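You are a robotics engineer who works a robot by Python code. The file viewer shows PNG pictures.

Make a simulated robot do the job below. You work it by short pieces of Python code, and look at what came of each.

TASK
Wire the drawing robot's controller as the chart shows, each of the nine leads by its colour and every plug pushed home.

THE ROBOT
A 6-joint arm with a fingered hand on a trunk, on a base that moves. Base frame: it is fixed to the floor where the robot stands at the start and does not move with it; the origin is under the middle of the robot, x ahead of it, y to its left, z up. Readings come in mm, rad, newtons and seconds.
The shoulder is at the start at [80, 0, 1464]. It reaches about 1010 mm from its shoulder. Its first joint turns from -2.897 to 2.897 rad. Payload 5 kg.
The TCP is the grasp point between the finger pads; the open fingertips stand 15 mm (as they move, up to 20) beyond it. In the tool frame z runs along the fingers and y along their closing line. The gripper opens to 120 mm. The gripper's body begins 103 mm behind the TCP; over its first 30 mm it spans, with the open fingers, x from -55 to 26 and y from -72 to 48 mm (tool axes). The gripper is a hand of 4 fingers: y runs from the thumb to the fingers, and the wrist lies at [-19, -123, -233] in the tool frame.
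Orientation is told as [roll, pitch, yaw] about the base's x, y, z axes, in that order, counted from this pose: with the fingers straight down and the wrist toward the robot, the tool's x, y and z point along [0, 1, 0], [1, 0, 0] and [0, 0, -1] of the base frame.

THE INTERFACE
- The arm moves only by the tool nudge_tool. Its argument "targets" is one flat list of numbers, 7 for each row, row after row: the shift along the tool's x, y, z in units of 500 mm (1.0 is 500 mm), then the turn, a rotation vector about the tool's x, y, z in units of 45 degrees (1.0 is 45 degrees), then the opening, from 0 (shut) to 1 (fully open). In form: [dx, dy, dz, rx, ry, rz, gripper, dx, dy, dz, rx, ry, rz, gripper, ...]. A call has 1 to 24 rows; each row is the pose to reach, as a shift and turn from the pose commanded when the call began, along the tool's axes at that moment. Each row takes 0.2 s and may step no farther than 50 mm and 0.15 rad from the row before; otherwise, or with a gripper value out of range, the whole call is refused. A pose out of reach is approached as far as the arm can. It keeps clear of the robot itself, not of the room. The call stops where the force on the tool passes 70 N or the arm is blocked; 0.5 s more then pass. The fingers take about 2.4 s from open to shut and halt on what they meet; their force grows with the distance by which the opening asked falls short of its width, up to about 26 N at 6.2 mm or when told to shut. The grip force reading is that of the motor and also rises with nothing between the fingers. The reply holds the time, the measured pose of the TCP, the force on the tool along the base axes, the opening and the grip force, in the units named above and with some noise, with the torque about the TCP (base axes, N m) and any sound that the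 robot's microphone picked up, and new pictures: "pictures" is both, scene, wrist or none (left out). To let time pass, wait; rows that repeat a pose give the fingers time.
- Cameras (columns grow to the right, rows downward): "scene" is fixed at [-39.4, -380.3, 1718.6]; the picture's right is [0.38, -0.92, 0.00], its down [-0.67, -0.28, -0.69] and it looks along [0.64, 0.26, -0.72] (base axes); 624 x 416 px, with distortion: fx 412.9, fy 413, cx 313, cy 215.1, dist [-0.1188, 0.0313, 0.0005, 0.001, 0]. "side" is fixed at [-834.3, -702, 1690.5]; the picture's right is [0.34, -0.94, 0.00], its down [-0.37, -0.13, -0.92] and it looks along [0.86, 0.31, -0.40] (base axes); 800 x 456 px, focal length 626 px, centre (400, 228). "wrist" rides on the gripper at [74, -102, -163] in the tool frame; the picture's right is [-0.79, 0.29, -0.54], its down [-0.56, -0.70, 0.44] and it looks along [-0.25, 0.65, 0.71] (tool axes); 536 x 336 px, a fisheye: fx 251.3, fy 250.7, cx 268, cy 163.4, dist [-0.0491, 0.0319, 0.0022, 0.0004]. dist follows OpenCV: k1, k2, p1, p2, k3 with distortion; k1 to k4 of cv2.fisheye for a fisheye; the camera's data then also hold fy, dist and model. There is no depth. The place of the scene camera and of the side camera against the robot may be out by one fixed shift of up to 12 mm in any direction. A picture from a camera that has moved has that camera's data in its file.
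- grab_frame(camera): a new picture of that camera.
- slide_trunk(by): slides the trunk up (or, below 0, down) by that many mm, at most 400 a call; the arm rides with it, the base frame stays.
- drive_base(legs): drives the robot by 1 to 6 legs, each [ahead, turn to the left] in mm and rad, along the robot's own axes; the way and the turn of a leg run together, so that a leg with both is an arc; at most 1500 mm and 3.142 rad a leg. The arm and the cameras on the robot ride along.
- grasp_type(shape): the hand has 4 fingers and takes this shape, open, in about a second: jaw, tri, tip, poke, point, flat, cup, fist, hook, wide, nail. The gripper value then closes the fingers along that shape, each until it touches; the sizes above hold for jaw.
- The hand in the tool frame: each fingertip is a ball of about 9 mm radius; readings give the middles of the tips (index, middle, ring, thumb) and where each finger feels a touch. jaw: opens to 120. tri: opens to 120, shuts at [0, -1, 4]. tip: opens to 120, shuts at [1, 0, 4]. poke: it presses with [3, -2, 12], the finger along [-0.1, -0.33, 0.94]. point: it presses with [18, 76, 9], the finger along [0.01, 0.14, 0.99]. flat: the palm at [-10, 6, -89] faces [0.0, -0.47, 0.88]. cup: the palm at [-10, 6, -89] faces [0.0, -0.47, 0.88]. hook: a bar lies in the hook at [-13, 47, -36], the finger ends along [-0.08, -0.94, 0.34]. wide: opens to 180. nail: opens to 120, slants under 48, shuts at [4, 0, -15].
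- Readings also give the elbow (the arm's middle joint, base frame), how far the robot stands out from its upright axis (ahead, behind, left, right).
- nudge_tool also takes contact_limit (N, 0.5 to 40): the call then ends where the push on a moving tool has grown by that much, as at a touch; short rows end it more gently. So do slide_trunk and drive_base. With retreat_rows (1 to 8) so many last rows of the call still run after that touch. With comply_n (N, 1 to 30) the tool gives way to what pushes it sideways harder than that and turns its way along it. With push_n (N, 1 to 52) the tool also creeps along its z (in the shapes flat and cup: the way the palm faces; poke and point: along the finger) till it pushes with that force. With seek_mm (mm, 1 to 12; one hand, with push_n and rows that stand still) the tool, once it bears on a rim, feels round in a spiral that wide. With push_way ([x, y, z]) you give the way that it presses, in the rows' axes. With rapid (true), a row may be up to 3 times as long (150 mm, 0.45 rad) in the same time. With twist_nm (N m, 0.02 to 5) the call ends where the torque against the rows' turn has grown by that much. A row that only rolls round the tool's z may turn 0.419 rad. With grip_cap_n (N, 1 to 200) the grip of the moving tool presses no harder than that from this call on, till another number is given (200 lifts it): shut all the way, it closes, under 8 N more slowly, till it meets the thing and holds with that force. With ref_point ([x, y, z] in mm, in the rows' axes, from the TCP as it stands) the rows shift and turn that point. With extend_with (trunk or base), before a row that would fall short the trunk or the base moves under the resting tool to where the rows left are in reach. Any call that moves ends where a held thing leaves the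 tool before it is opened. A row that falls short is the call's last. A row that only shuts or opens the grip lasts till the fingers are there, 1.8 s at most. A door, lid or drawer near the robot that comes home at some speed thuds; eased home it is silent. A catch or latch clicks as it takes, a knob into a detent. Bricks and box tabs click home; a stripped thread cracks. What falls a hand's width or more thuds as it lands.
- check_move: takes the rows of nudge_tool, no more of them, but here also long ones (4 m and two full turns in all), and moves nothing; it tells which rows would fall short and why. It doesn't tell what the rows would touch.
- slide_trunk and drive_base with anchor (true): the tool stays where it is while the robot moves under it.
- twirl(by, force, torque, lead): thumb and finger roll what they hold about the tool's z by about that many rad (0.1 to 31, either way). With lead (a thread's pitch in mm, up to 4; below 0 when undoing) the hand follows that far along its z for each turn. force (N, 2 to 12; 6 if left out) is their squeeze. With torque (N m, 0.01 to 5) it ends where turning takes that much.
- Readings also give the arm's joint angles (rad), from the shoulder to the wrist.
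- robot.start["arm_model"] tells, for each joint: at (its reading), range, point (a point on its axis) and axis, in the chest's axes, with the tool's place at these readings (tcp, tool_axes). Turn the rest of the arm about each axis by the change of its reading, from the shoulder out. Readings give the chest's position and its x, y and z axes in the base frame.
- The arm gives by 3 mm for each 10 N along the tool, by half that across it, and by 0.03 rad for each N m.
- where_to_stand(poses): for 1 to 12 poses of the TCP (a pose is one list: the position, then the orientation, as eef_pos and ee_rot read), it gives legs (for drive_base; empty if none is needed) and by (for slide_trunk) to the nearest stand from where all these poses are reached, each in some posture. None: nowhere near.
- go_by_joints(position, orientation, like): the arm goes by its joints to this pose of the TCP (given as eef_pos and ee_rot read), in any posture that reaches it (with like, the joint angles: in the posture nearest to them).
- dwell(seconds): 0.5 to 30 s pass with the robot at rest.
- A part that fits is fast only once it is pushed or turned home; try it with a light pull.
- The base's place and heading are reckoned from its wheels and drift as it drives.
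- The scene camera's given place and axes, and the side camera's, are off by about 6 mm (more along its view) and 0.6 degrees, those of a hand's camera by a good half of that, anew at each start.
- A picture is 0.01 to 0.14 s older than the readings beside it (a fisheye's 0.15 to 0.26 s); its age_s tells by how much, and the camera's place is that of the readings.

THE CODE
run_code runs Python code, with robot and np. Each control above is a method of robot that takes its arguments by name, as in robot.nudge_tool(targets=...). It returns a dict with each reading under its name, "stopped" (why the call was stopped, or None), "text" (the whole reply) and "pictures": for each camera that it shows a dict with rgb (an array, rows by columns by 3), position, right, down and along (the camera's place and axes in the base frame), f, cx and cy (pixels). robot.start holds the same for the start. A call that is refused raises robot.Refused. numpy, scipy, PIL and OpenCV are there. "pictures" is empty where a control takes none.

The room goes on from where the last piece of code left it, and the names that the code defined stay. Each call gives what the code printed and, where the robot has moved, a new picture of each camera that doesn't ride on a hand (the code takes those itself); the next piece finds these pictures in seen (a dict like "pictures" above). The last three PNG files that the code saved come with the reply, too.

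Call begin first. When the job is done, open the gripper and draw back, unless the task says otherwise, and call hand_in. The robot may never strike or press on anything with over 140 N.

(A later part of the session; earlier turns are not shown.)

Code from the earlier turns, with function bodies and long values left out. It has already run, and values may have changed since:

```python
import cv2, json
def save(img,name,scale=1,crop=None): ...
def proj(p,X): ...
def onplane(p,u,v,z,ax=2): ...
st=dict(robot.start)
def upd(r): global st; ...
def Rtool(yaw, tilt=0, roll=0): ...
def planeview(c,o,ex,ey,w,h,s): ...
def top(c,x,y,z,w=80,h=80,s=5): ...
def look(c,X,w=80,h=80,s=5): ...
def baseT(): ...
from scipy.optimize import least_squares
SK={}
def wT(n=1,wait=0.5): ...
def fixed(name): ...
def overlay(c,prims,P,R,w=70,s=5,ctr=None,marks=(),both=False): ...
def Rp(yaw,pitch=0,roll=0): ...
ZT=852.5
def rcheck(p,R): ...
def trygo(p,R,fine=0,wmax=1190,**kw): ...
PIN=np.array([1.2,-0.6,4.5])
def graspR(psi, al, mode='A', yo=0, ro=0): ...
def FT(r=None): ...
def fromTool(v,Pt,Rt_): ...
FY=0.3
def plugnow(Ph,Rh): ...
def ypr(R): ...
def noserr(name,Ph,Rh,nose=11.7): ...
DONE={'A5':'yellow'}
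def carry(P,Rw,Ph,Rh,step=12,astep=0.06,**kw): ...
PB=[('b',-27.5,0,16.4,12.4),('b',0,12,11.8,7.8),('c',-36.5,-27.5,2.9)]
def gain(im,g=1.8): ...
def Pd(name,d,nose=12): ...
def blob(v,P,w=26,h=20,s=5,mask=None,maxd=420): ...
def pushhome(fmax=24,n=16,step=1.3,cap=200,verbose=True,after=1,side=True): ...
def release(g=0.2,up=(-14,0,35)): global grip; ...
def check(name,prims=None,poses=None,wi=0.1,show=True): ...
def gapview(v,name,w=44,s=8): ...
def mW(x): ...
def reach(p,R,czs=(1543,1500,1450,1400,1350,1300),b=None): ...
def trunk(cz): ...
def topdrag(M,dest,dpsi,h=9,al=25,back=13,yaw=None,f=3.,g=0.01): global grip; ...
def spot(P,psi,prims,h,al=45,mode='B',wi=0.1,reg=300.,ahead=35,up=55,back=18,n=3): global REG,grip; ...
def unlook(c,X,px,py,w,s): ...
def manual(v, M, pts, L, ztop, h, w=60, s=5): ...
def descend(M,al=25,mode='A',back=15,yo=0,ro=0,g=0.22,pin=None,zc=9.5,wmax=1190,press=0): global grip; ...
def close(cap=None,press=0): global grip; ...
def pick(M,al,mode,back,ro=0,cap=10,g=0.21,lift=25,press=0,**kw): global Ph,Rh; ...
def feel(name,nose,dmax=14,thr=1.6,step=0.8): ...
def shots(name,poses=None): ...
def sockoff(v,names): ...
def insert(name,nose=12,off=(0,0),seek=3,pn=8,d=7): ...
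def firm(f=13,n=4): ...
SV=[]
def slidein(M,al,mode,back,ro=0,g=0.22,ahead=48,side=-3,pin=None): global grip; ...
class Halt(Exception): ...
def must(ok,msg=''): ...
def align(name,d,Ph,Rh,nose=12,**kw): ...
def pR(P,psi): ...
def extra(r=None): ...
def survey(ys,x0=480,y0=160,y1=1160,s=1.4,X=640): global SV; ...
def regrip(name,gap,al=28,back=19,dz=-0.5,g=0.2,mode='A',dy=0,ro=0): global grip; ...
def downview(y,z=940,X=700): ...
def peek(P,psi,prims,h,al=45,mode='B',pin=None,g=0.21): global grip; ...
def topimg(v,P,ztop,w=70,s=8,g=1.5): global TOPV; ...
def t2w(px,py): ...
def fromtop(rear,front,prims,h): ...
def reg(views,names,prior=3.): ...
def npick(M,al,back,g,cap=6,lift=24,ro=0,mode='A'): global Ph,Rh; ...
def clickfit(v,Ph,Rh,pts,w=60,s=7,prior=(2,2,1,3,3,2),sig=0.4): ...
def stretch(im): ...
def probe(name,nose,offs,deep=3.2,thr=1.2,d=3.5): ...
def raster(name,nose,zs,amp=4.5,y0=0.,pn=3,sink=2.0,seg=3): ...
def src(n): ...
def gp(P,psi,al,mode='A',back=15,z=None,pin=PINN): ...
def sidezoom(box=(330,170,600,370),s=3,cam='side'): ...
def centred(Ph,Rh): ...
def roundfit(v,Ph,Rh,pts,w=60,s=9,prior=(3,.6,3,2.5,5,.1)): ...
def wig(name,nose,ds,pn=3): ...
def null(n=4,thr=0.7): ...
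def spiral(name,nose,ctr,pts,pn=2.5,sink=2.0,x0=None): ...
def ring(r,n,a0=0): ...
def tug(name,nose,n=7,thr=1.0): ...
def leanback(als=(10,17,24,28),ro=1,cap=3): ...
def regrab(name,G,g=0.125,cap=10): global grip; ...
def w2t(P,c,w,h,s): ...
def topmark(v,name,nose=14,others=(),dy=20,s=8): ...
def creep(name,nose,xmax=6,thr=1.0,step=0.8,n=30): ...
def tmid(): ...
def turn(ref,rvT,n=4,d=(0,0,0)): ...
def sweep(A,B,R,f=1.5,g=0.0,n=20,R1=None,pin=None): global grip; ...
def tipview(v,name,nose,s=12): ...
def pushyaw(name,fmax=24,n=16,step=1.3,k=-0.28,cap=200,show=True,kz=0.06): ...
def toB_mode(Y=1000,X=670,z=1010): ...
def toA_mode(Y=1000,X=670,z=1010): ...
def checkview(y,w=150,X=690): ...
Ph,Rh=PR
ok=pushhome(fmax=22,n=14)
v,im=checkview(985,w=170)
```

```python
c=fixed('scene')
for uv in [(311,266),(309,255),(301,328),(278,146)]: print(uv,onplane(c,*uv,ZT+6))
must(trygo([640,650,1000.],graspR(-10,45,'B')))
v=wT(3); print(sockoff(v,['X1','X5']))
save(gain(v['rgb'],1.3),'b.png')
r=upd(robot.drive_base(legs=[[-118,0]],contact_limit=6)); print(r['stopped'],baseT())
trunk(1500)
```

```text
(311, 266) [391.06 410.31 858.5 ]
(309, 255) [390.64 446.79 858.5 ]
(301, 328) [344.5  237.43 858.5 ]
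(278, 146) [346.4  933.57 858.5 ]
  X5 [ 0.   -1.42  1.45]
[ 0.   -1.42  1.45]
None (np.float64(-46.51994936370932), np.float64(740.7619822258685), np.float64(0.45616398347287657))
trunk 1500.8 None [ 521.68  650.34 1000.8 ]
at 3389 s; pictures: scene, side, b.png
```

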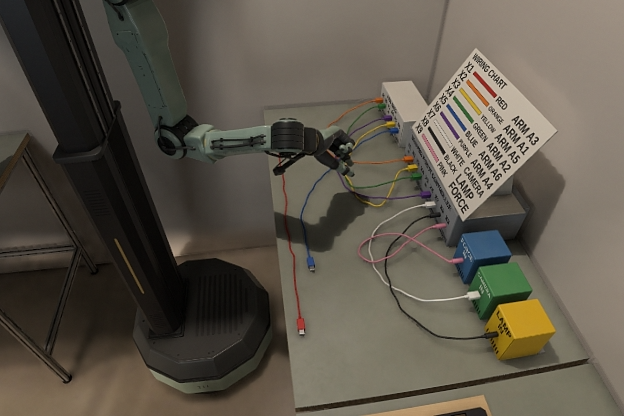

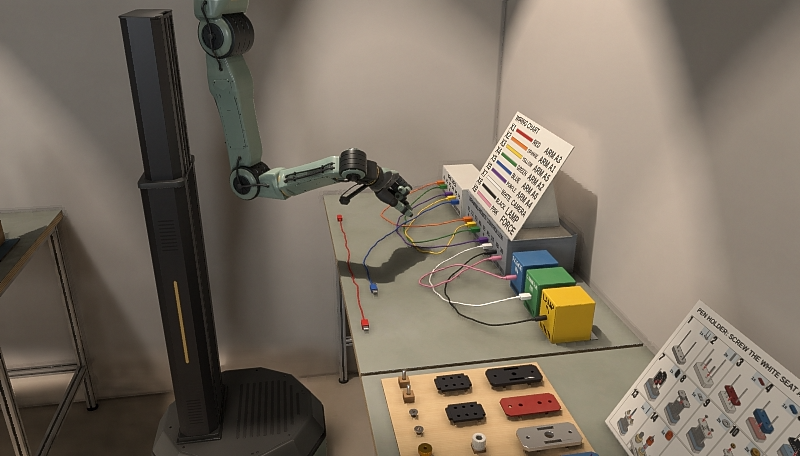

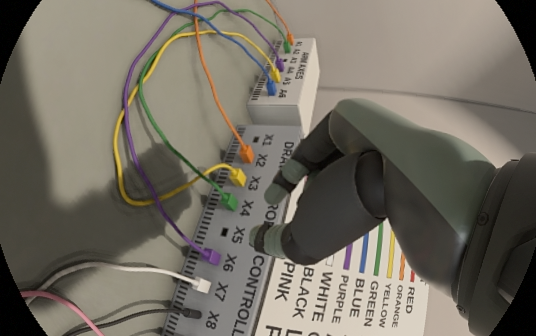

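```python
must(trygo([560,510,ZT+115],graspR(-60,45,'B')))
must(trygo([490,460,ZT+100],graspR(-85,45,'B')))
v,M,im=spot([387,412],-90,PB,6.3,45,'B'); must(v is not None); save(im,'a.png'); save(gain(v['rgb'],1.3),'b.png')
```

```text
spot [390.56 432.47 -85.77] [15.3]
at 3395 s; pictures: scene, side, a.png, b.png
```

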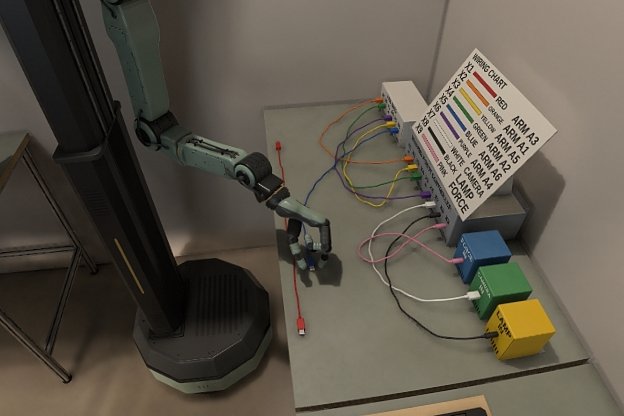

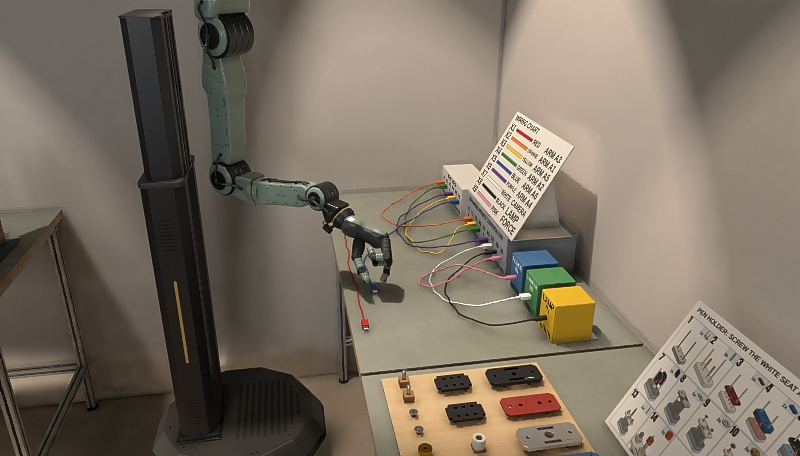

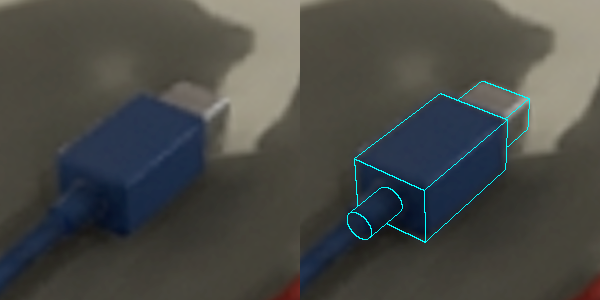

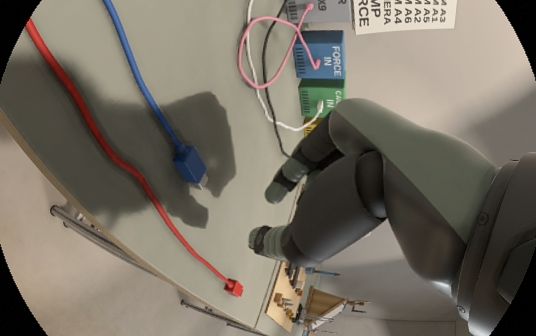

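```python
v,M,im=spot(M[1][:2],ypr(M[2])[0],PB,6.3,45,'B'); must(v is not None)
v2,im2=pick(M,45,'B',17.5,3,cap=11,g=0.21); must(v2 is not None); save(im2,'a.png')
Ph,Rh=centred(Ph,Rh)
```

```text
spot [390.62 432.78 -85.56] [16.0]
down [-0.1   0.93  1.03] [(866.1, 1.3), (865.9, 2.69)] [-0.23 -0.25  1.37] tip z 11.044448862017134 10.017437100598158
gripped 13.0 10.9 [-0.13  0.07 -0.13] [[0.5, 8.3, 4.6], None, None, [0.0, -8.8, 3.1]] []
lifted 13.0 10.9 [[1.7, 7.4, 4.9], None, None, [0.0, -8.9, 2.9]]
axis at pinch (tool) [ 3.84 -0.88  6.57] mid [ 1.3  -0.95  4.03] back 17.765682338692468
at 3421 s; pictures: scene, side, a.png
```

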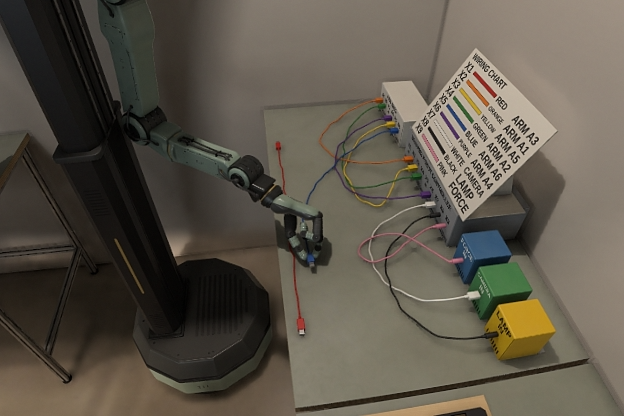

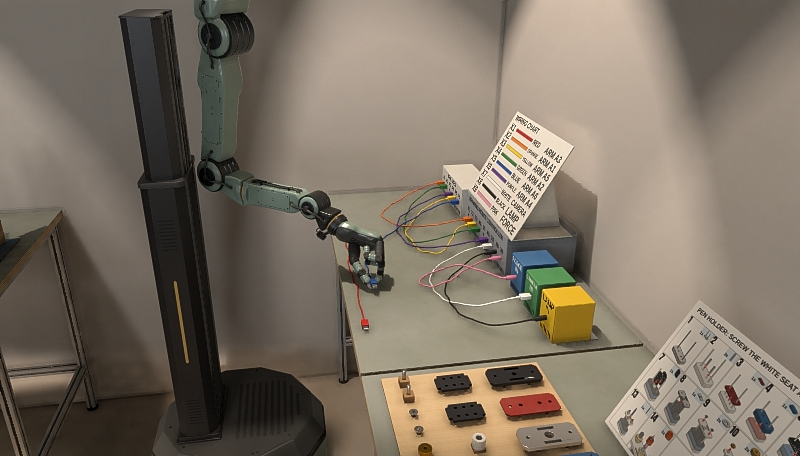

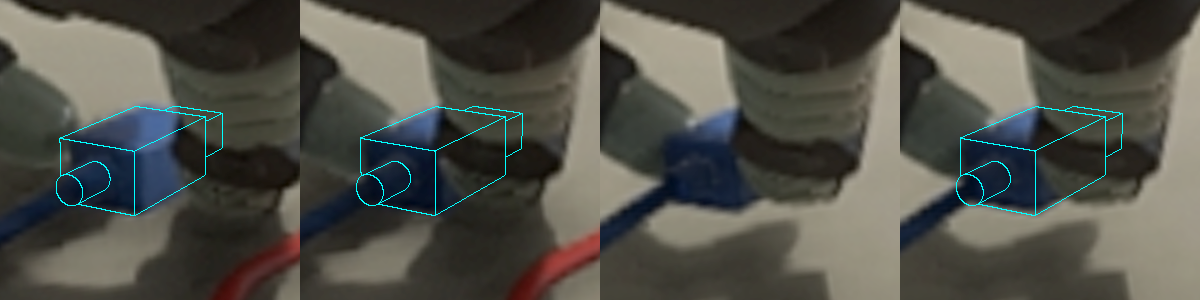

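```python
must(carry([420,440,ZT+80],Rp(-85),Ph,Rh,contact_limit=6))
must(carry([500,470,ZT+100],Rp(-85),Ph,Rh,contact_limit=6))
must(carry([560,520,ZT+110],Rp(-60),Ph,Rh,contact_limit=6))
must(carry([550,630,ZT+110],Rp(-15),Ph,Rh,contact_limit=6))
r=upd(robot.drive_base(legs=[[120,0]],contact_limit=6)); print(r['stopped'],baseT(),plugnow(Ph,Rh)[0],FT(),st['finger_gap'])
must(carry(Pd('X5',60)+[0,0,35],Rp(FY),Ph,Rh,contact_limit=6,fine=1))
v=wT(4); print(sockoff(v,['X1','X5'])); save(gain(v['rgb'],1.3),'b.png')
save(np.hstack([gain(overlay(v,PB[:1],SK[k]+[0,0,.5],Rp(FY),w=50,s=7),1.3) for k in ('X4','X6','X7')]),'a.png')
```

```text
None (np.float64(79.91223430545455), np.float64(745.6397822060665), np.float64(1.0291217786037024)) [673.05 633.27 962.12] [-0.84 -0.44  0.8 ] 13.4
  X1 [0.   0.14 1.26]
[0.   0.14 1.26]
at 3442 s; pictures: scene, side, b.png, a.png
```

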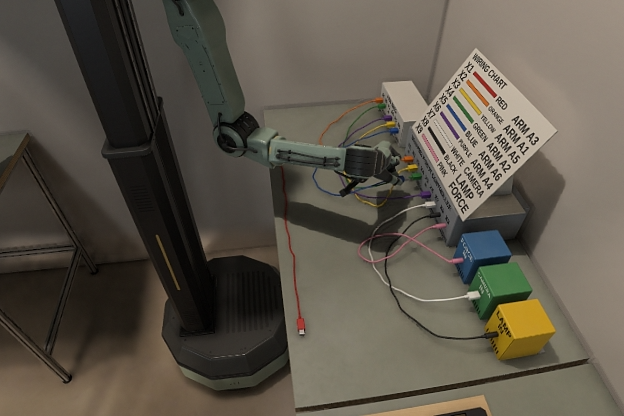

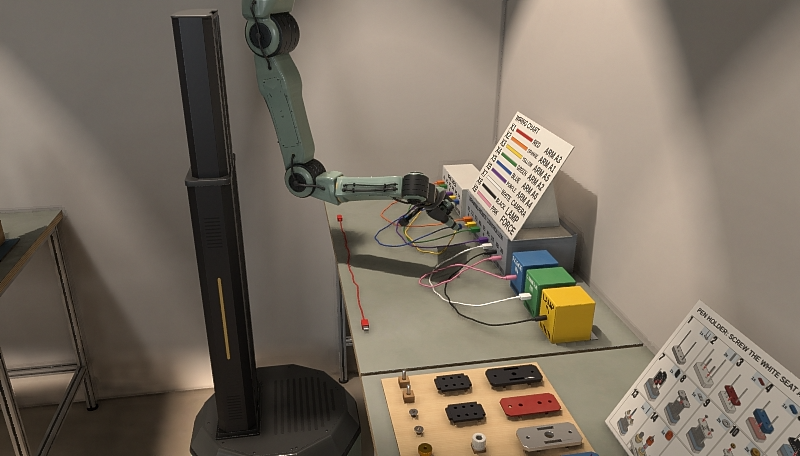

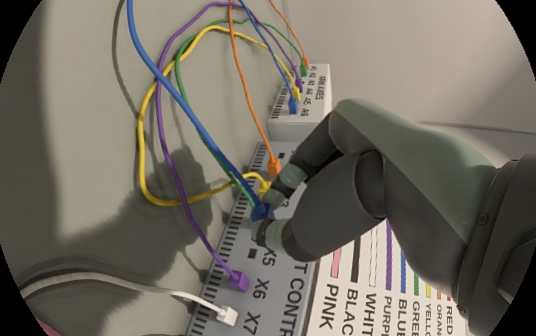

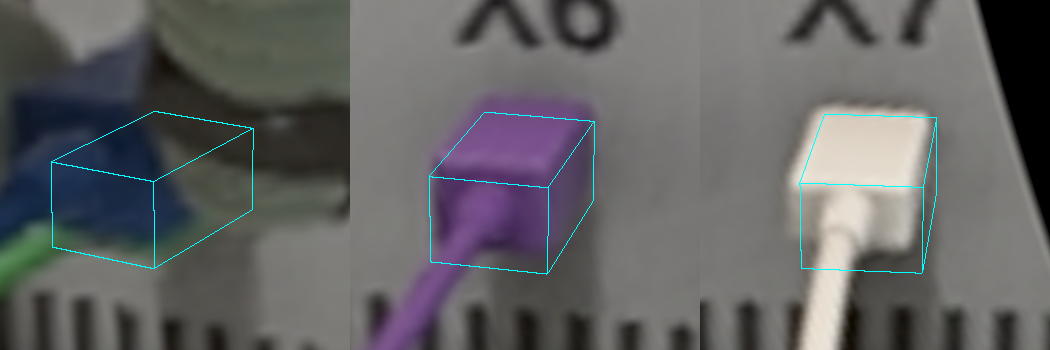

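```python
va=v
must(carry(Pd('X5',45)+[0,12,45],Rp(FY),Ph,Rh,contact_limit=6,fine=1)); vb=wT(4)
must(carry(Pd('X5',60)+[0,0,22],Rp(FY),Ph,Rh,contact_limit=6,fine=1)); vc=wT(4)
for w_ in (va,vb,vc): print(sockoff(w_,['X1','X5']))
def fv(c,k):
    im=planeview(c,SK[k],np.array([0,-1.,0]),np.array([0,0,-1.]),50,40,7).copy(); im=gain(im,1.6); cv2.drawMarker(im,(175,140),(255,0,0),cv2.MARKER_CROSS,20,1); return im
save(np.hstack([fv(w_,'X5') for w_ in (va,vb,vc)]),'a.png')
```

```text
  X1 [0.   0.14 1.26]
[0.   0.14 1.26]
  X1 [ 0.   -0.64  1.34]
  X5 [0.   0.14 2.29]
[ 0.   -0.25  1.82]
None
at 3448 s; pictures: scene, side, a.png
```

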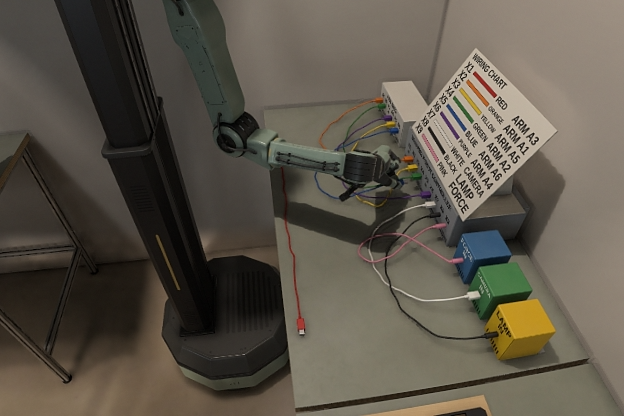

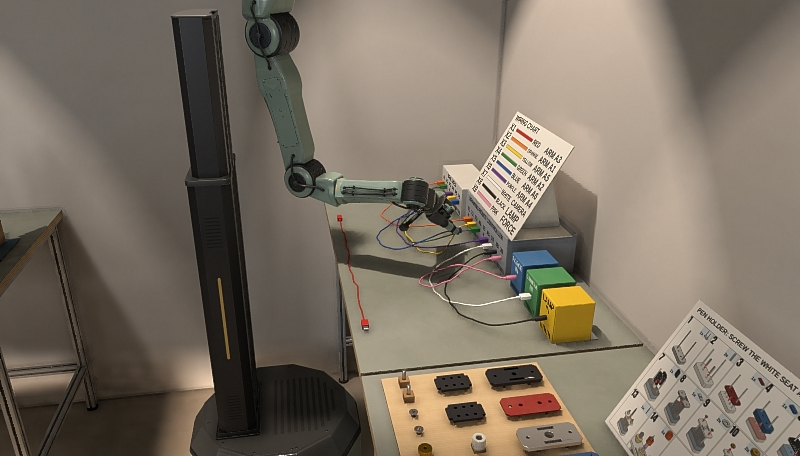

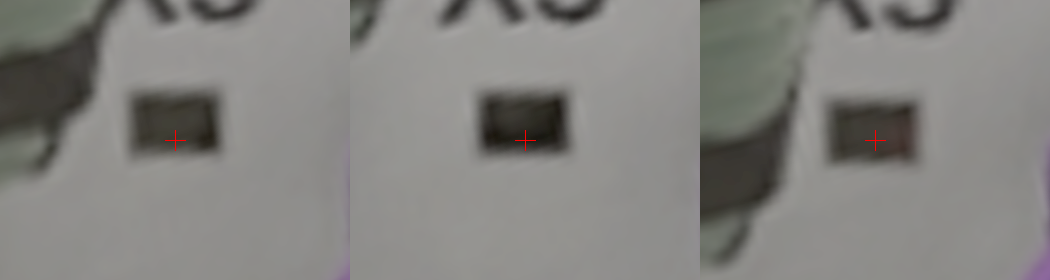

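```python
obs=[(va,[0,0.0,2.4]),(vb,[0,0.14,2.3]),(vc,[0,0.4,1.2])]
for c_,o in obs: print(c_['position']-SK['X5'])
f=lambda d:np.r_[np.ravel([(proj(c_,SK['X5']+d)-proj(c_,SK['X5']+np.array(o)))/0.7 for c_,o in obs]),d/np.array([3,3,0.7])]
s=least_squares(f,np.zeros(3)); print(s.x)
for k in SK: SK[k]=SK[k]+np.array([s.x[0],s.x[1],0])
Ph=Ph+Rh[:,0]*2
must(carry(Pd('X5',22),Rp(FY),Ph,Rh,contact_limit=5,fine=1)); v=wT(4); print(FT())
save(np.hstack([gain(overlay(v,PB,*fromTool(v,Ph,Rh),w=70,both=True,marks=[SK['X5']]),1.6)]+[gain(overlay(v,PB[:1],SK[k]+[0,0,.5],Rp(FY),w=50,s=7),1.3) for k in ('X6',)]),'a.png'); save(gain(v['rgb'],1.3),'b.png')
```

```text
[-261.   -109.52   99.85]
[-246.26  -96.59  110.02]
[-261.23 -110.3    84.1 ]
[3.24 1.51 0.49]
[ 0.13 -0.14  0.02]
at 3452 s; pictures: scene, side, a.png, b.png
```

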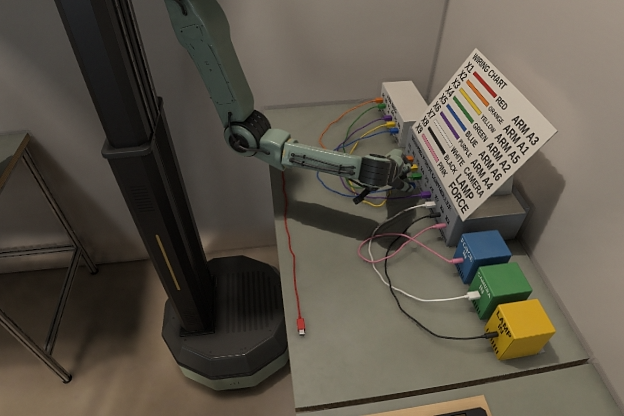

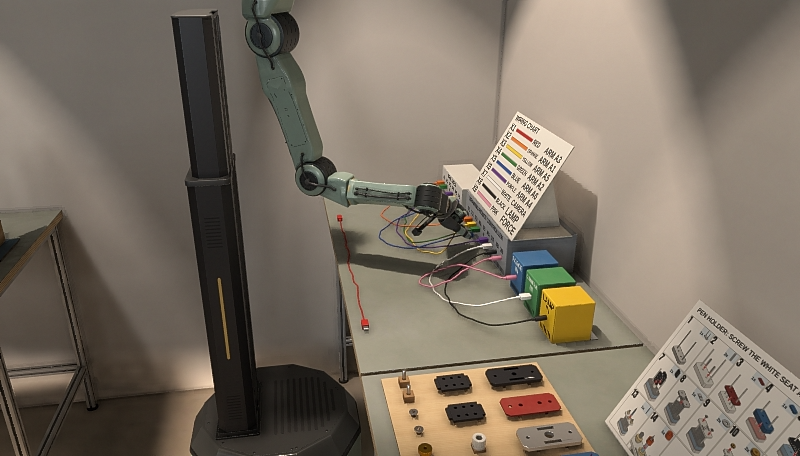

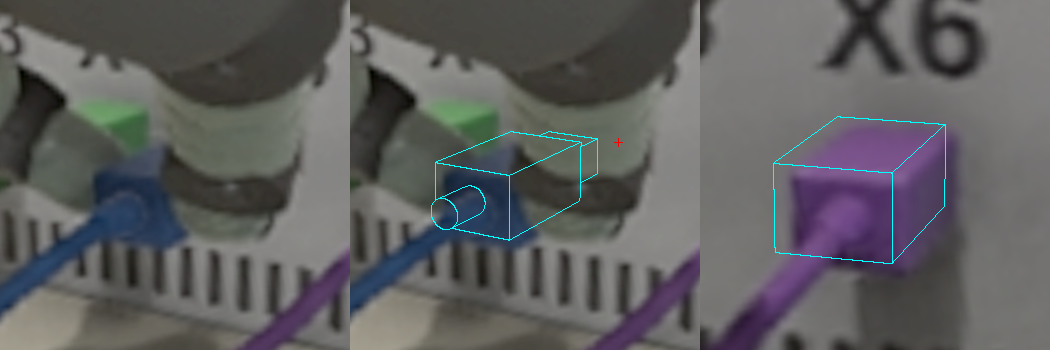

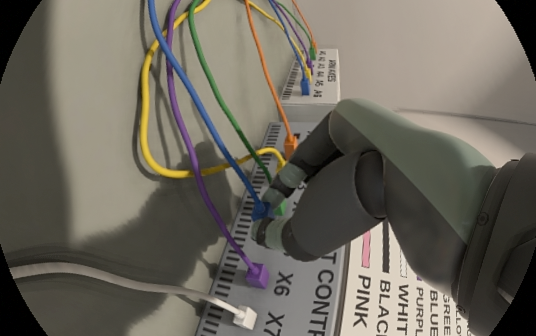

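```python
e0,e1=insert('X5',off=(-0.3,1.0),seek=3.5)
v=wT(3); save(gain(look(v,SK['X5']+[-15,0,0],100,70,6),1.6),'a.png'); save(sidezoom((400,170,560,290),5),'b.png')
```

```text
aligned [-7.33  0.03  1.08]
touch True [4.75 0.31 1.18] [-1.32 -0.12 -0.41]
['the tool went since the first touch: [4.8, -2.4, 1.9]']
after seek [10.37  2.3   0.92] [-5.17 -0.4  -3.94] 12.3 10.7
at 3478 s; pictures: scene, side, a.png, b.png
```

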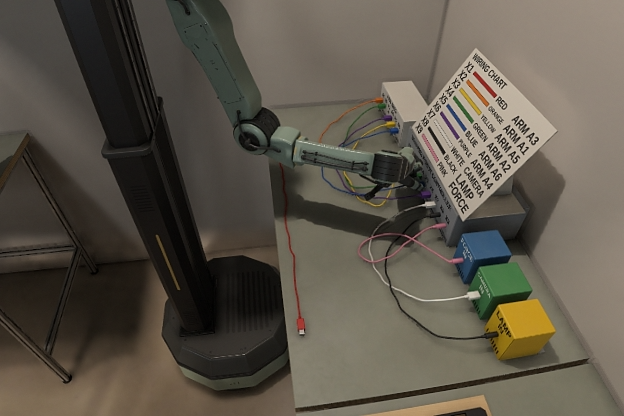

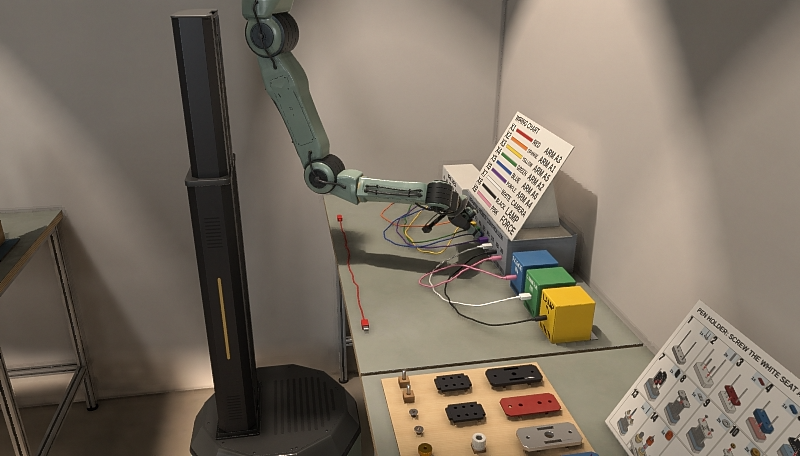

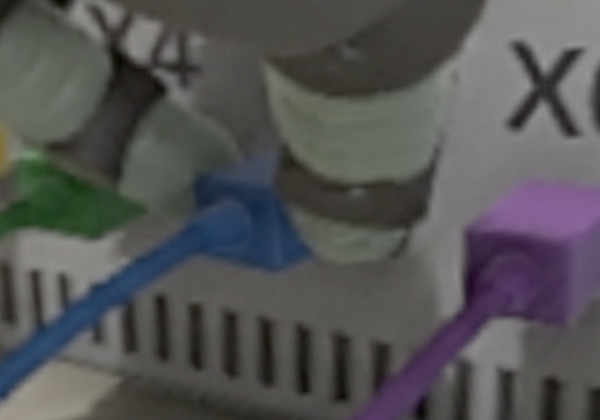

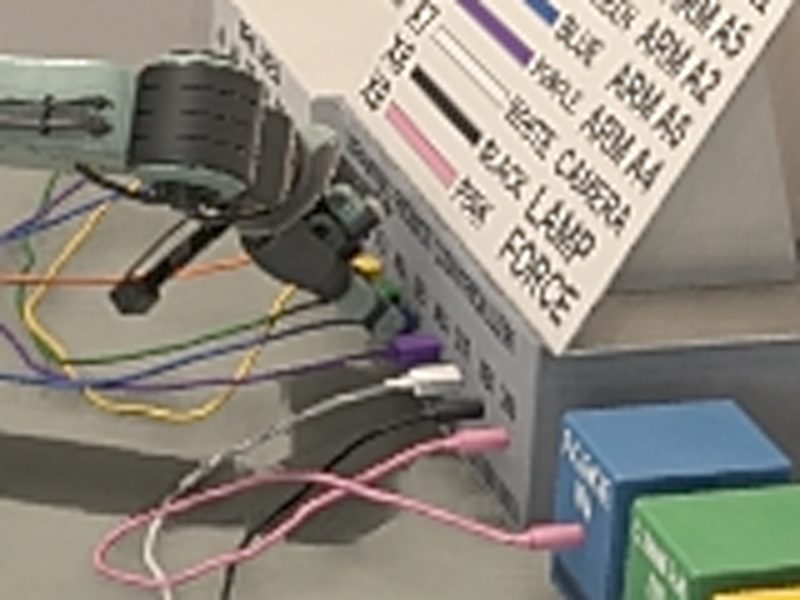

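```python
v=wT(5)
ims=[gain(overlay(v,PB,*fromTool(v,Ph,Rh),w=60,s=7,both=True,marks=[SK['X5']]),1.9), gain(overlay(v,PB[:1],SK['X6']+[0,0,.5],Rp(FY),w=60,s=7),1.3)]
save(np.hstack(ims),'a.png'); print(st['touch'],FT())
```

```text
[[1.9, 7.1, 3.5], None, None, [0.6, -9.7, 3.6]] [-5.27 -0.3  -3.61]
at 3479 s; pictures: scene, side, a.png
```

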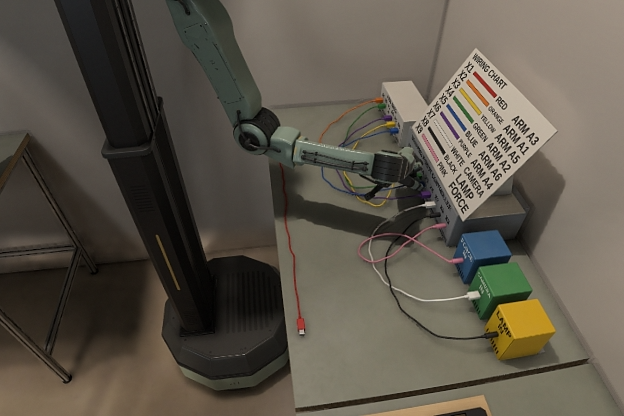

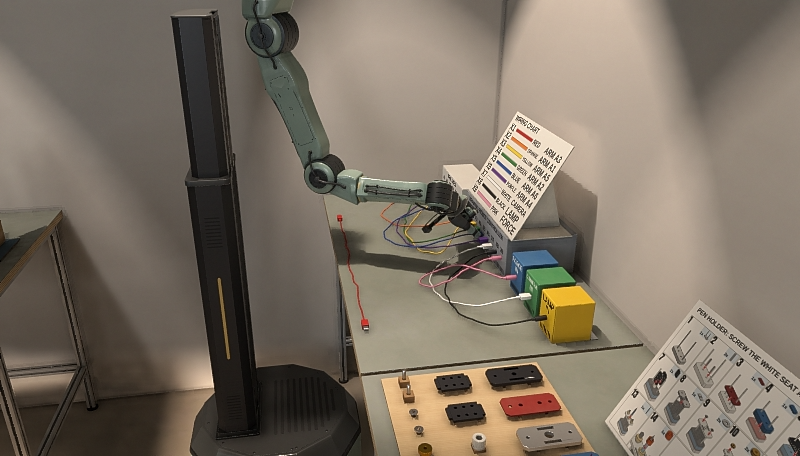

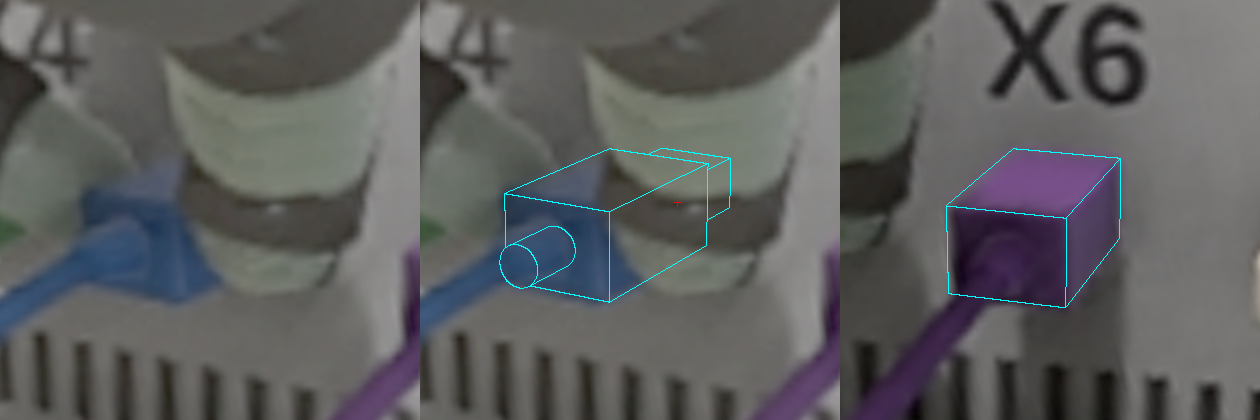

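```python
print(null(), noserr('X5',Ph,Rh,12))
ok=pushhome(fmax=22,n=12); print(ok, noserr('X5',Ph,Rh,12))
v=wT(5)
ims=[gain(overlay(v,PB[:1],SK['X5']+[0,0,.5],Rp(FY),w=60,s=7,both=True),1.9), gain(overlay(v,PB[:1],SK['X6']+[0,0,.5],Rp(FY),w=60,s=7),1.3)]
save(np.hstack(ims),'a.png')
```

```text
[-6.04  0.1  -1.37] [11.    2.12  0.08]
[0.19 0.12 0.  ] [-7.84 -1.31 -0.61] 11.2 25.9 []
[0.41 0.11 0.  ] [-9.63 -1.97 -0.86] 11.2 26.3 []
[ 0.63  0.09 -0.3 ] [-11.76  -2.06   0.56] 11.3 25.9 []
[1.48 1.34 1.  ] [-14.49  -2.03   0.7 ] 11.3 25.9 []
[1.7  1.32 1.2 ] [-15.63  -2.27  -0.17] 11.4 25.8 []
[0.71 2.01 0.1 ] [-18.7   -1.54   2.36] 11.3 25.8 []
[0.92 1.78 0.  ] [-19.55  -0.74   2.76] 11.4 26.0 []
[3.74 0.25 2.3 ] [-20.94  -2.22   1.09] 11.4 25.9 []
[4.  0.1 2.3] [-20.99  -0.51   0.93] 11.4 25.9 []
[ 4.82 -0.27  0.  ] [-20.39  -0.12   0.3 ] 11.4 26.2 ['heard: snap']
[ 4.94 -0.46 -0.1 ] [-21.31  -0.27   0.12] 11.4 25.7 []
True [15.08  0.5   0.81]
at 3496 s; pictures: scene, side, a.png
```

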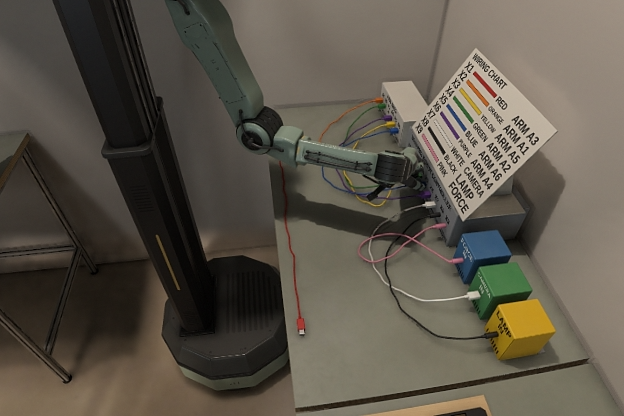

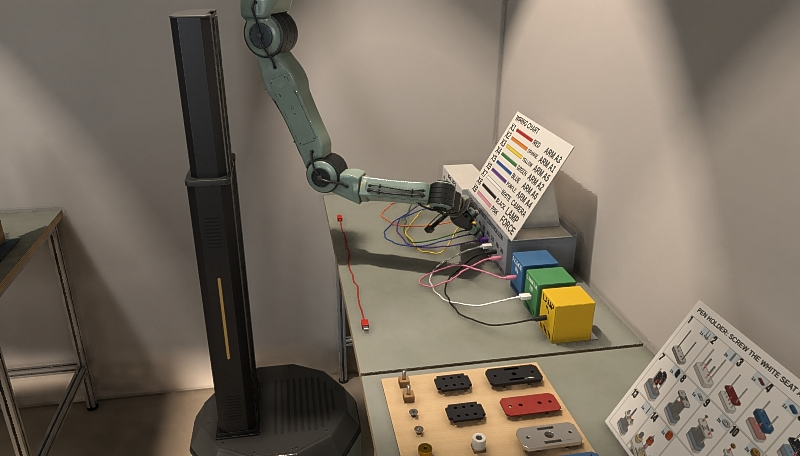

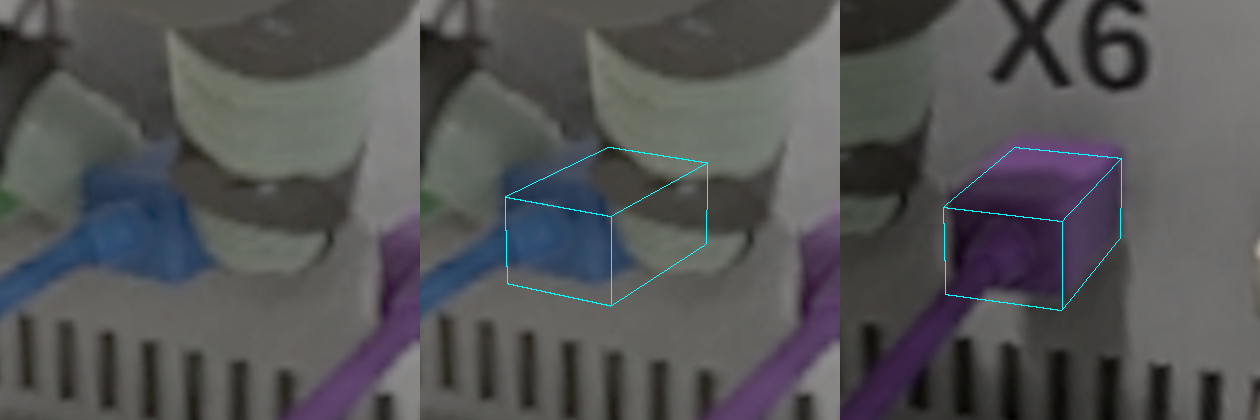

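```python
release(g=0.17,up=(-25,0,35)); DONE['X5']='blue'
must(trygo([660,760,1010.],Rtool(90,-35)))
toA_mode(Y=800)
v,im=checkview(680,w=170); save(im,'a.png'); save(gain(v['rgb'],1.3),'b.png')
```

```text
release at [-15.33  -0.34   0.29]
at 3515 s; pictures: scene, side, a.png, b.png
```

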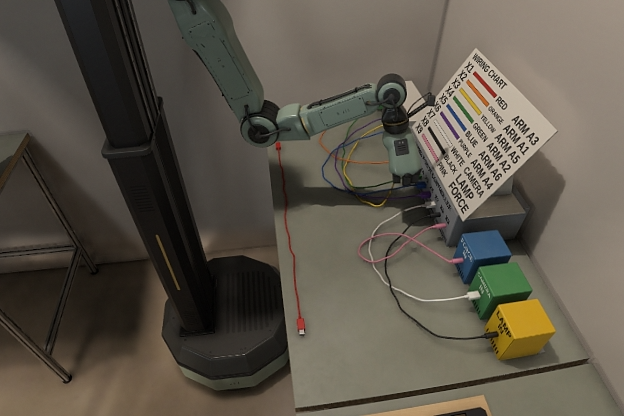

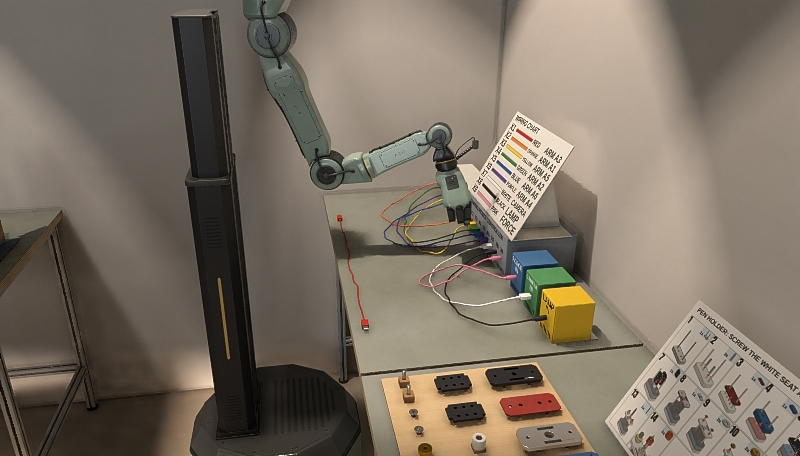

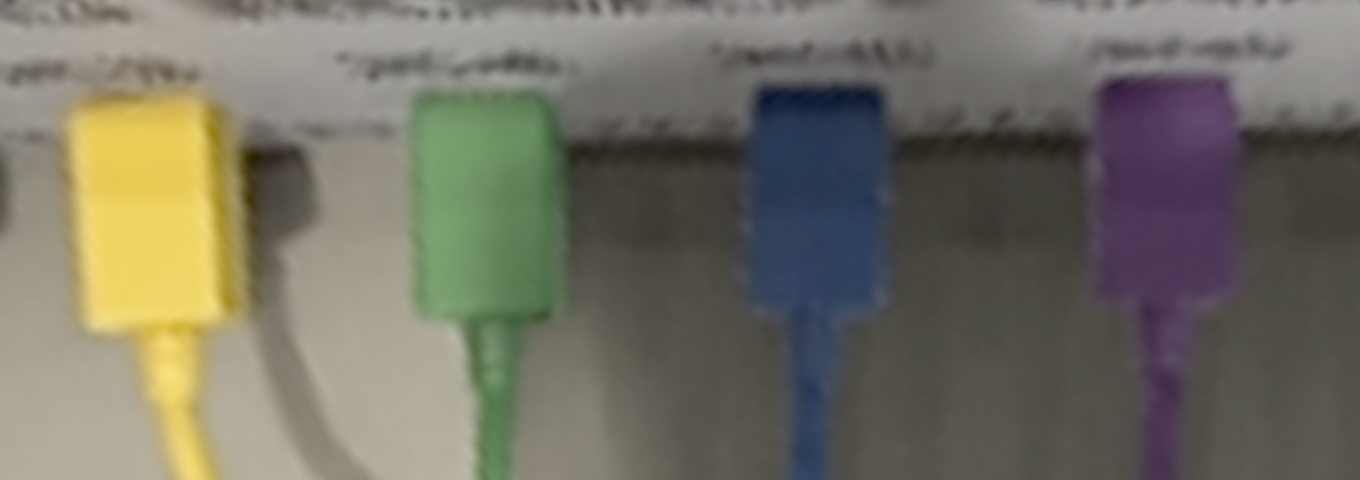

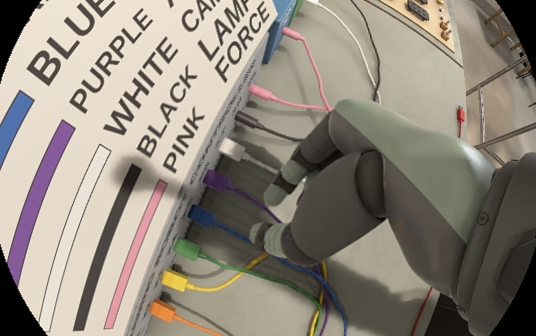

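```python
must(trygo([640,680,1000.],Rtool(-20,0,20)))
im=survey([800,900,1000],x0=290,y0=600,y1=1230,s=1.6,X=600); save(gain(im,1.3),'a.png'); save(gain(SV[-1]['rgb'],1.3),'b.png')
```

```text
at 3524 s; pictures: scene, side, a.png, b.png
```

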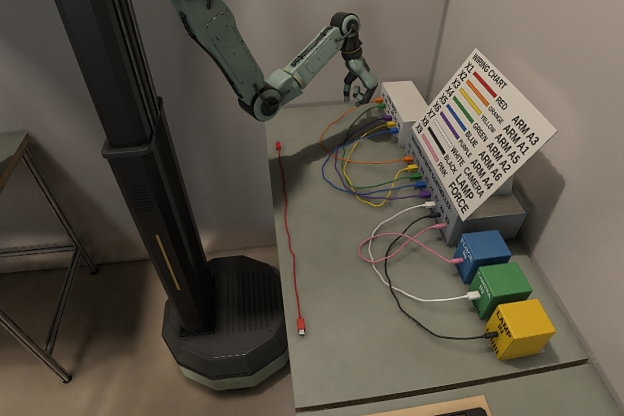

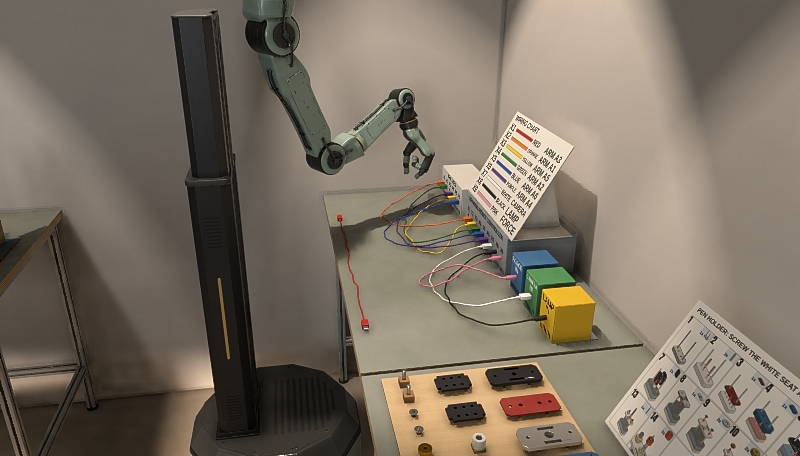

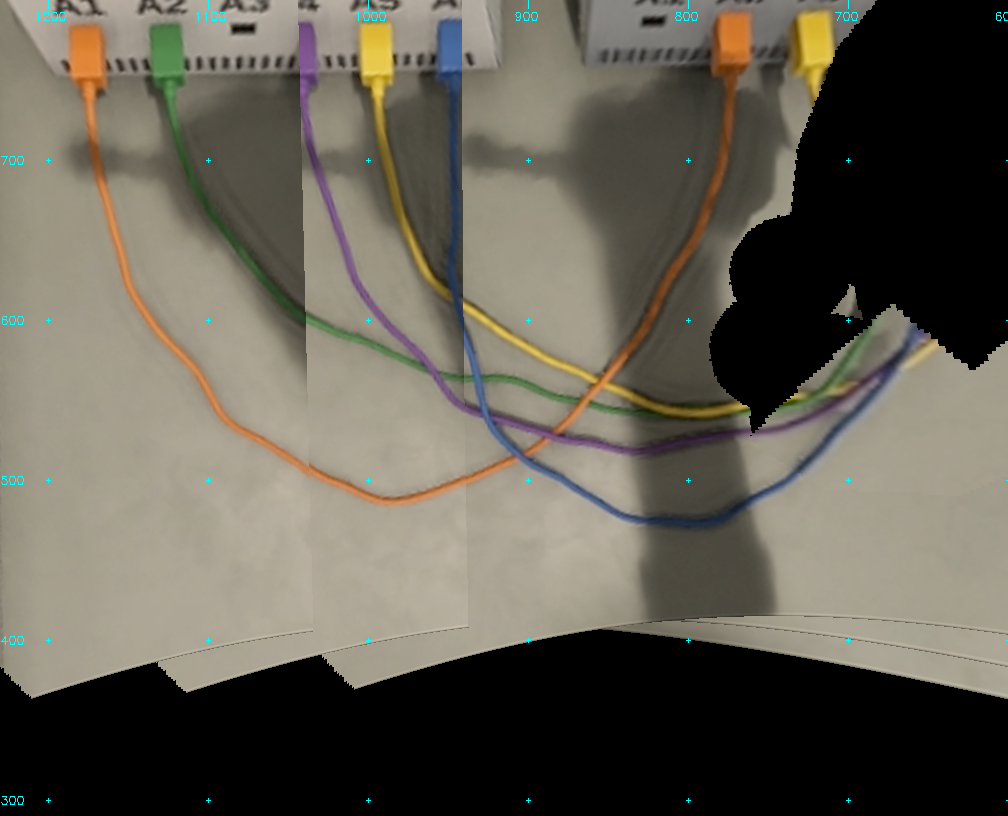

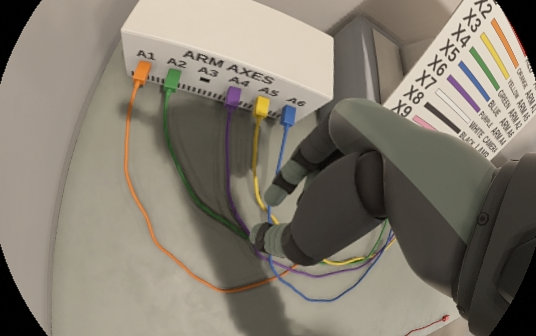

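```python
b=np.array(baseT())
for (X,Y,h) in [(480,1120,35),(450,1060,35),(450,1060,20),(440,980,35),(600,1085,35)]:
    G=np.array([X,Y,ZT+6.3])-Rp(h)[:,0]*17
    for bx in (-47,20,80):
        b[0]=bx
        RA=graspR(h,25,'A',0,-1.5); RB=graspR(h,45,'B',0,3)
        print((X,Y,h),bx,'A',reach(G-RA@PIN,RA,czs=(1540,1500),b=b),'wristY',round((G-RA@PIN+RA@[-19,-123,-233])[1]),'B',reach(G-RB@PIN,RB,czs=(1540,1500,1450),b=b))
for bx in (-47,20,80):
    b[0]=bx; G=np.array([342,950,ZT+6.3]); RA=graspR(90,25,'A',0,-1.5); print('redL',bx,reach(G-RA@PIN,RA,czs=(1540,1500),b=b))
for bx in (80,110,140):
    b[0]=bx; G=SK['A3']+[-17,0,0]; RB=graspR(0,45,'B',0,3); print('A3',bx,reach(G-RB@PIN,RB,czs=(1540,1500,1450),b=b))
```

```text
(480, 1120, 35) -47 A ['0.65/164', '0.56/159'] wristY 1147 B ['0.54/169', '0.67/159', '0.81/153']
(480, 1120, 35) 20 A ['0.54/131', '0.45/127'] wristY 1147 B ['0.62/110', '0.74/101', '0.86/ 97']
(480, 1120, 35) 80 A ['0.43/109', '0.35/107'] wristY 1147 B ['0.68/ 64', '0.80/ 56', '0.73/ 52']
(450, 1060, 35) -47 A ['0.62/125', '0.54/121'] wristY 1087 B ['0.51/124', '0.62/114', '0.73/110']
(450, 1060, 35) 20 A ['0.51/ 99', '0.42/ 97'] wristY 1087 B ['0.55/ 62', '0.66/ 54', '0.73/ 49']
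(450, 1060, 35) 80 A ['0.40/ 86', '0.31/ 84'] wristY 1087 B ['0.58/ 14', '0.69/  5', '0.62/  0']
(450, 1060, 20) -47 A ['0.44/150', '0.35/145'] wristY 1134 B ['0.75/ 84', '0.88/ 76', '0.79/ 72']
(450, 1060, 20) 20 A ['0.33/120', '0.24/117'] wristY 1134 B ['0.82/ 32', '0.81/ 24', '0.65/ 19']
(450, 1060, 20) 80 A ['0.23/101', '0.14/ 99'] wristY 1134 B ['0.80/ -2', '0.72/-11', '0.56/-16']
(440, 980, 35) -47 A ['0.68/ 86', '0.60/ 82'] wristY 1007 B ['0.40/100', '0.50/ 91', '0.55/ 86']
(440, 980, 35) 20 A ['0.57/ 63', '0.49/ 60'] wristY 1007 B ['0.40/ 34', '0.50/ 25', '0.57/ 20']
(440, 980, 35) 80 A ['0.44/ 59', '0.36/ 57'] wristY 1007 B ['0.39/-20', '0.49/-31', '0.56/-37']
(600, 1085, 35) -47 A ['0.80/236', '0.77/224'] wristY 1112 B ['0.29/297', '0.46/274', '0.62/260']
(600, 1085, 35) 20 A ['0.75/184', '0.66/177'] wristY 1112 B ['0.44/214', '0.57/201', '0.71/193']
(600, 1085, 35) 80 A ['0.65/147', '0.56/142'] wristY 1112 B ['0.52/152', '0.64/142', '0.77/137']
redL -47 ['0.74/-35', '0.60/-42']
redL 20 ['0.61/-66', '0.53/-74']
redL 80 ['0.51/-45', '0.47/-51']
A3 80 ['1.14/212', '1.25/205', '1.09/203']
A3 110 ['1.24/184', '1.15/178', '1.00/178']
A3 140 ['1.19/157', '1.06/153', '0.91/153']
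at 3524 s; pictures: none, as the robot has not moved
```

```python
r=upd(robot.drive_base(legs=[[-127,0]],contact_limit=6)); print(r['stopped'],baseT())
trunk(1535)
must(trygo([450,1000,ZT+110],graspR(60,25,'A')))
must(trygo([380,960,ZT+80],graspR(88,25,'A')))
v=wT(3); save(gain(v['rgb'],1.3),'b.png'); save(gain(top(v,350,950,ZT+8,140,100,5),1.3),'a.png')
```

```text
None (np.float64(-51.14851107061329), np.float64(740.5711510822301), np.float64(0.9718259990906262))
trunk 1533.5 None [ 467.91  998.53 1000.3 ]
NO [380.  960.  932.5] would fall short: row 5, 6 (row 5: the arm would meet the robot's body; short by 5.0 mm and 0.035 rad; the last pose is in reach with the trunk moved by -150.0 mm; with extend_with the robot looks for a place from which the rows are in reach)
Traceback (most recent call last):
  File "code261", line 4, in <module>
    must(trygo([380,960,ZT+80],graspR(88,25,'A')))
    ~~~~^^^^^^^^^^^^^^^^^^^^^^^^^^^^^^^^^^^^^^^^^^
  File "code84", line 5, in must
    if not ok: raise Halt('move failed '+msg+' '+str(st['stopped']))
               ^^^^^^^^^^^^^^^^^^^^^^^^^^^^^^^^^^^^^^^^^^^^^^^^^^^^^
Halt: move failed  None
at 3530 s; pictures: scene, side
```

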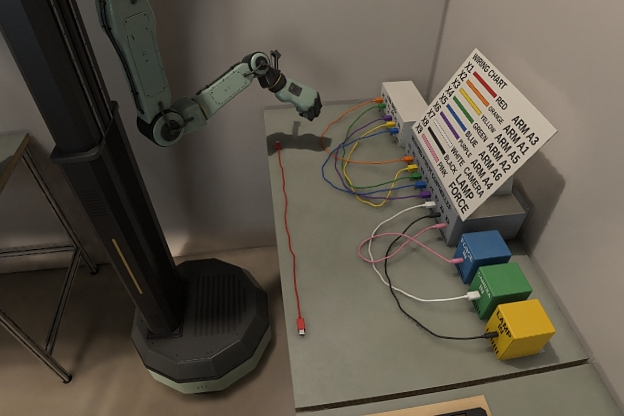

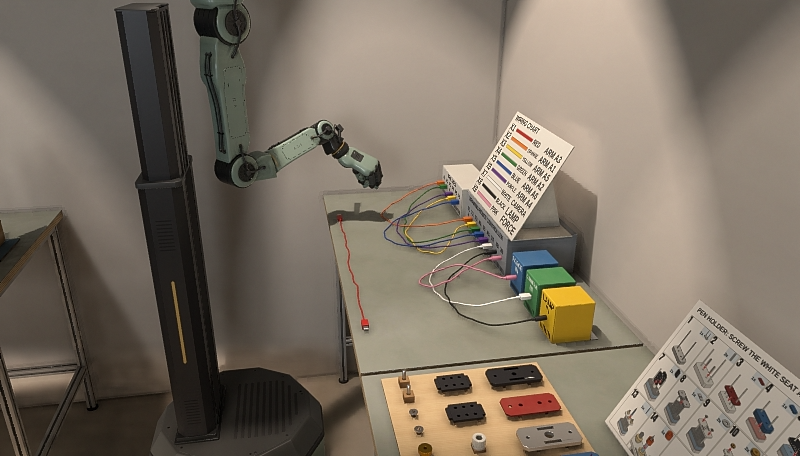

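```python
v=wT(3); save(gain(top(v,350,950,ZT+8,140,100,5),1.3),'a.png')
for al in (25,15):
  R=graspR(90,al,'A',0,-1.5); G=np.array([343,935,ZT+6.3])
  for dx in (0,30,60,75):
    print(al,dx,rcheck(G+[dx,-30,32]-R@PIN,R)[:230],'|',rcheck(G+[dx,0,0]-R@PIN,R)[:230])
print(st['stands out'])
```

```text
25 0 would fall short: row 3, 4, 5, 6 (row 3: the arm would meet the robot's body; short by 13.0 mm and 0.035 rad; no clear posture reaches the last pose from here; it does with the base -100.0 mm ahead and 0.0 to the left; it does wit | would fall short: row 4, 5, 6 (row 4: the arm would meet the robot's body; short by 28.0 mm and 0.087 rad; no clear posture reaches the last pose from here; it does with the base -100.0 mm ahead and 0.0 to the left; it does with t
25 30 would fall short: row 4, 5, 6 (row 4: the arm would meet the robot's body; short by 23.0 mm and 0.087 rad; no clear posture reaches the last pose from here; it does with the base -100.0 mm ahead and 0.0 to the left; it does with t | would fall short: row 4, 5, 6 (row 4: the arm would meet the robot's body; short by 12.0 mm and 0.035 rad; the last pose is in reach with the trunk moved by -250.0 mm; with extend_with the robot looks for a place from which the ro
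25 60 would fall short: row 5, 6 (row 5: the arm would meet the robot's body; short by 21.0 mm and 0.087 rad; the last pose is in reach with the trunk moved by -150.0 mm; with extend_with the robot looks for a place from which the rows  | every row is in reach
25 75 every row is in reach | every row is in reach
15 0 would fall short: row 4, 5, 6 (row 4: the arm would meet the robot's body; short by 24.0 mm and 0.087 rad; no clear posture reaches the last pose from here; it does with the base -100.0 mm ahead and 0.0 to the left; it does with t | would fall short: row 4, 5, 6 (row 4: the arm would meet the robot's body; short by 10.0 mm and 0.035 rad; the last pose is in reach with the trunk moved by -250.0 mm; with extend_with the robot looks for a place from which the ro
15 30 would fall short: row 4, 5, 6 (row 4: the arm would meet the robot's body; short by 7.0 mm and 0.035 rad; the last pose is in reach with the trunk moved by -200.0 mm; with extend_with the robot looks for a place from which the row | would fall short: row 5, 6 (row 5: the arm would meet the robot's body; short by 9.0 mm and 0.035 rad; the last pose is in reach with the trunk moved by -200.0 mm; with extend_with the robot looks for a place from which the rows a
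15 60 would fall short: row 6 (row 6: the arm would meet the robot's body; short by 13.0 mm and 0.052 rad; the last pose is in reach with the trunk moved by -100.0 mm; with extend_with the robot looks for a place from which the rows are | every row is in reach
15 75 every row is in reach | every row is in reach
[549.0, 296.0, 338.0, 338.0]
at 3530 s; pictures: scene, side, a.png
```

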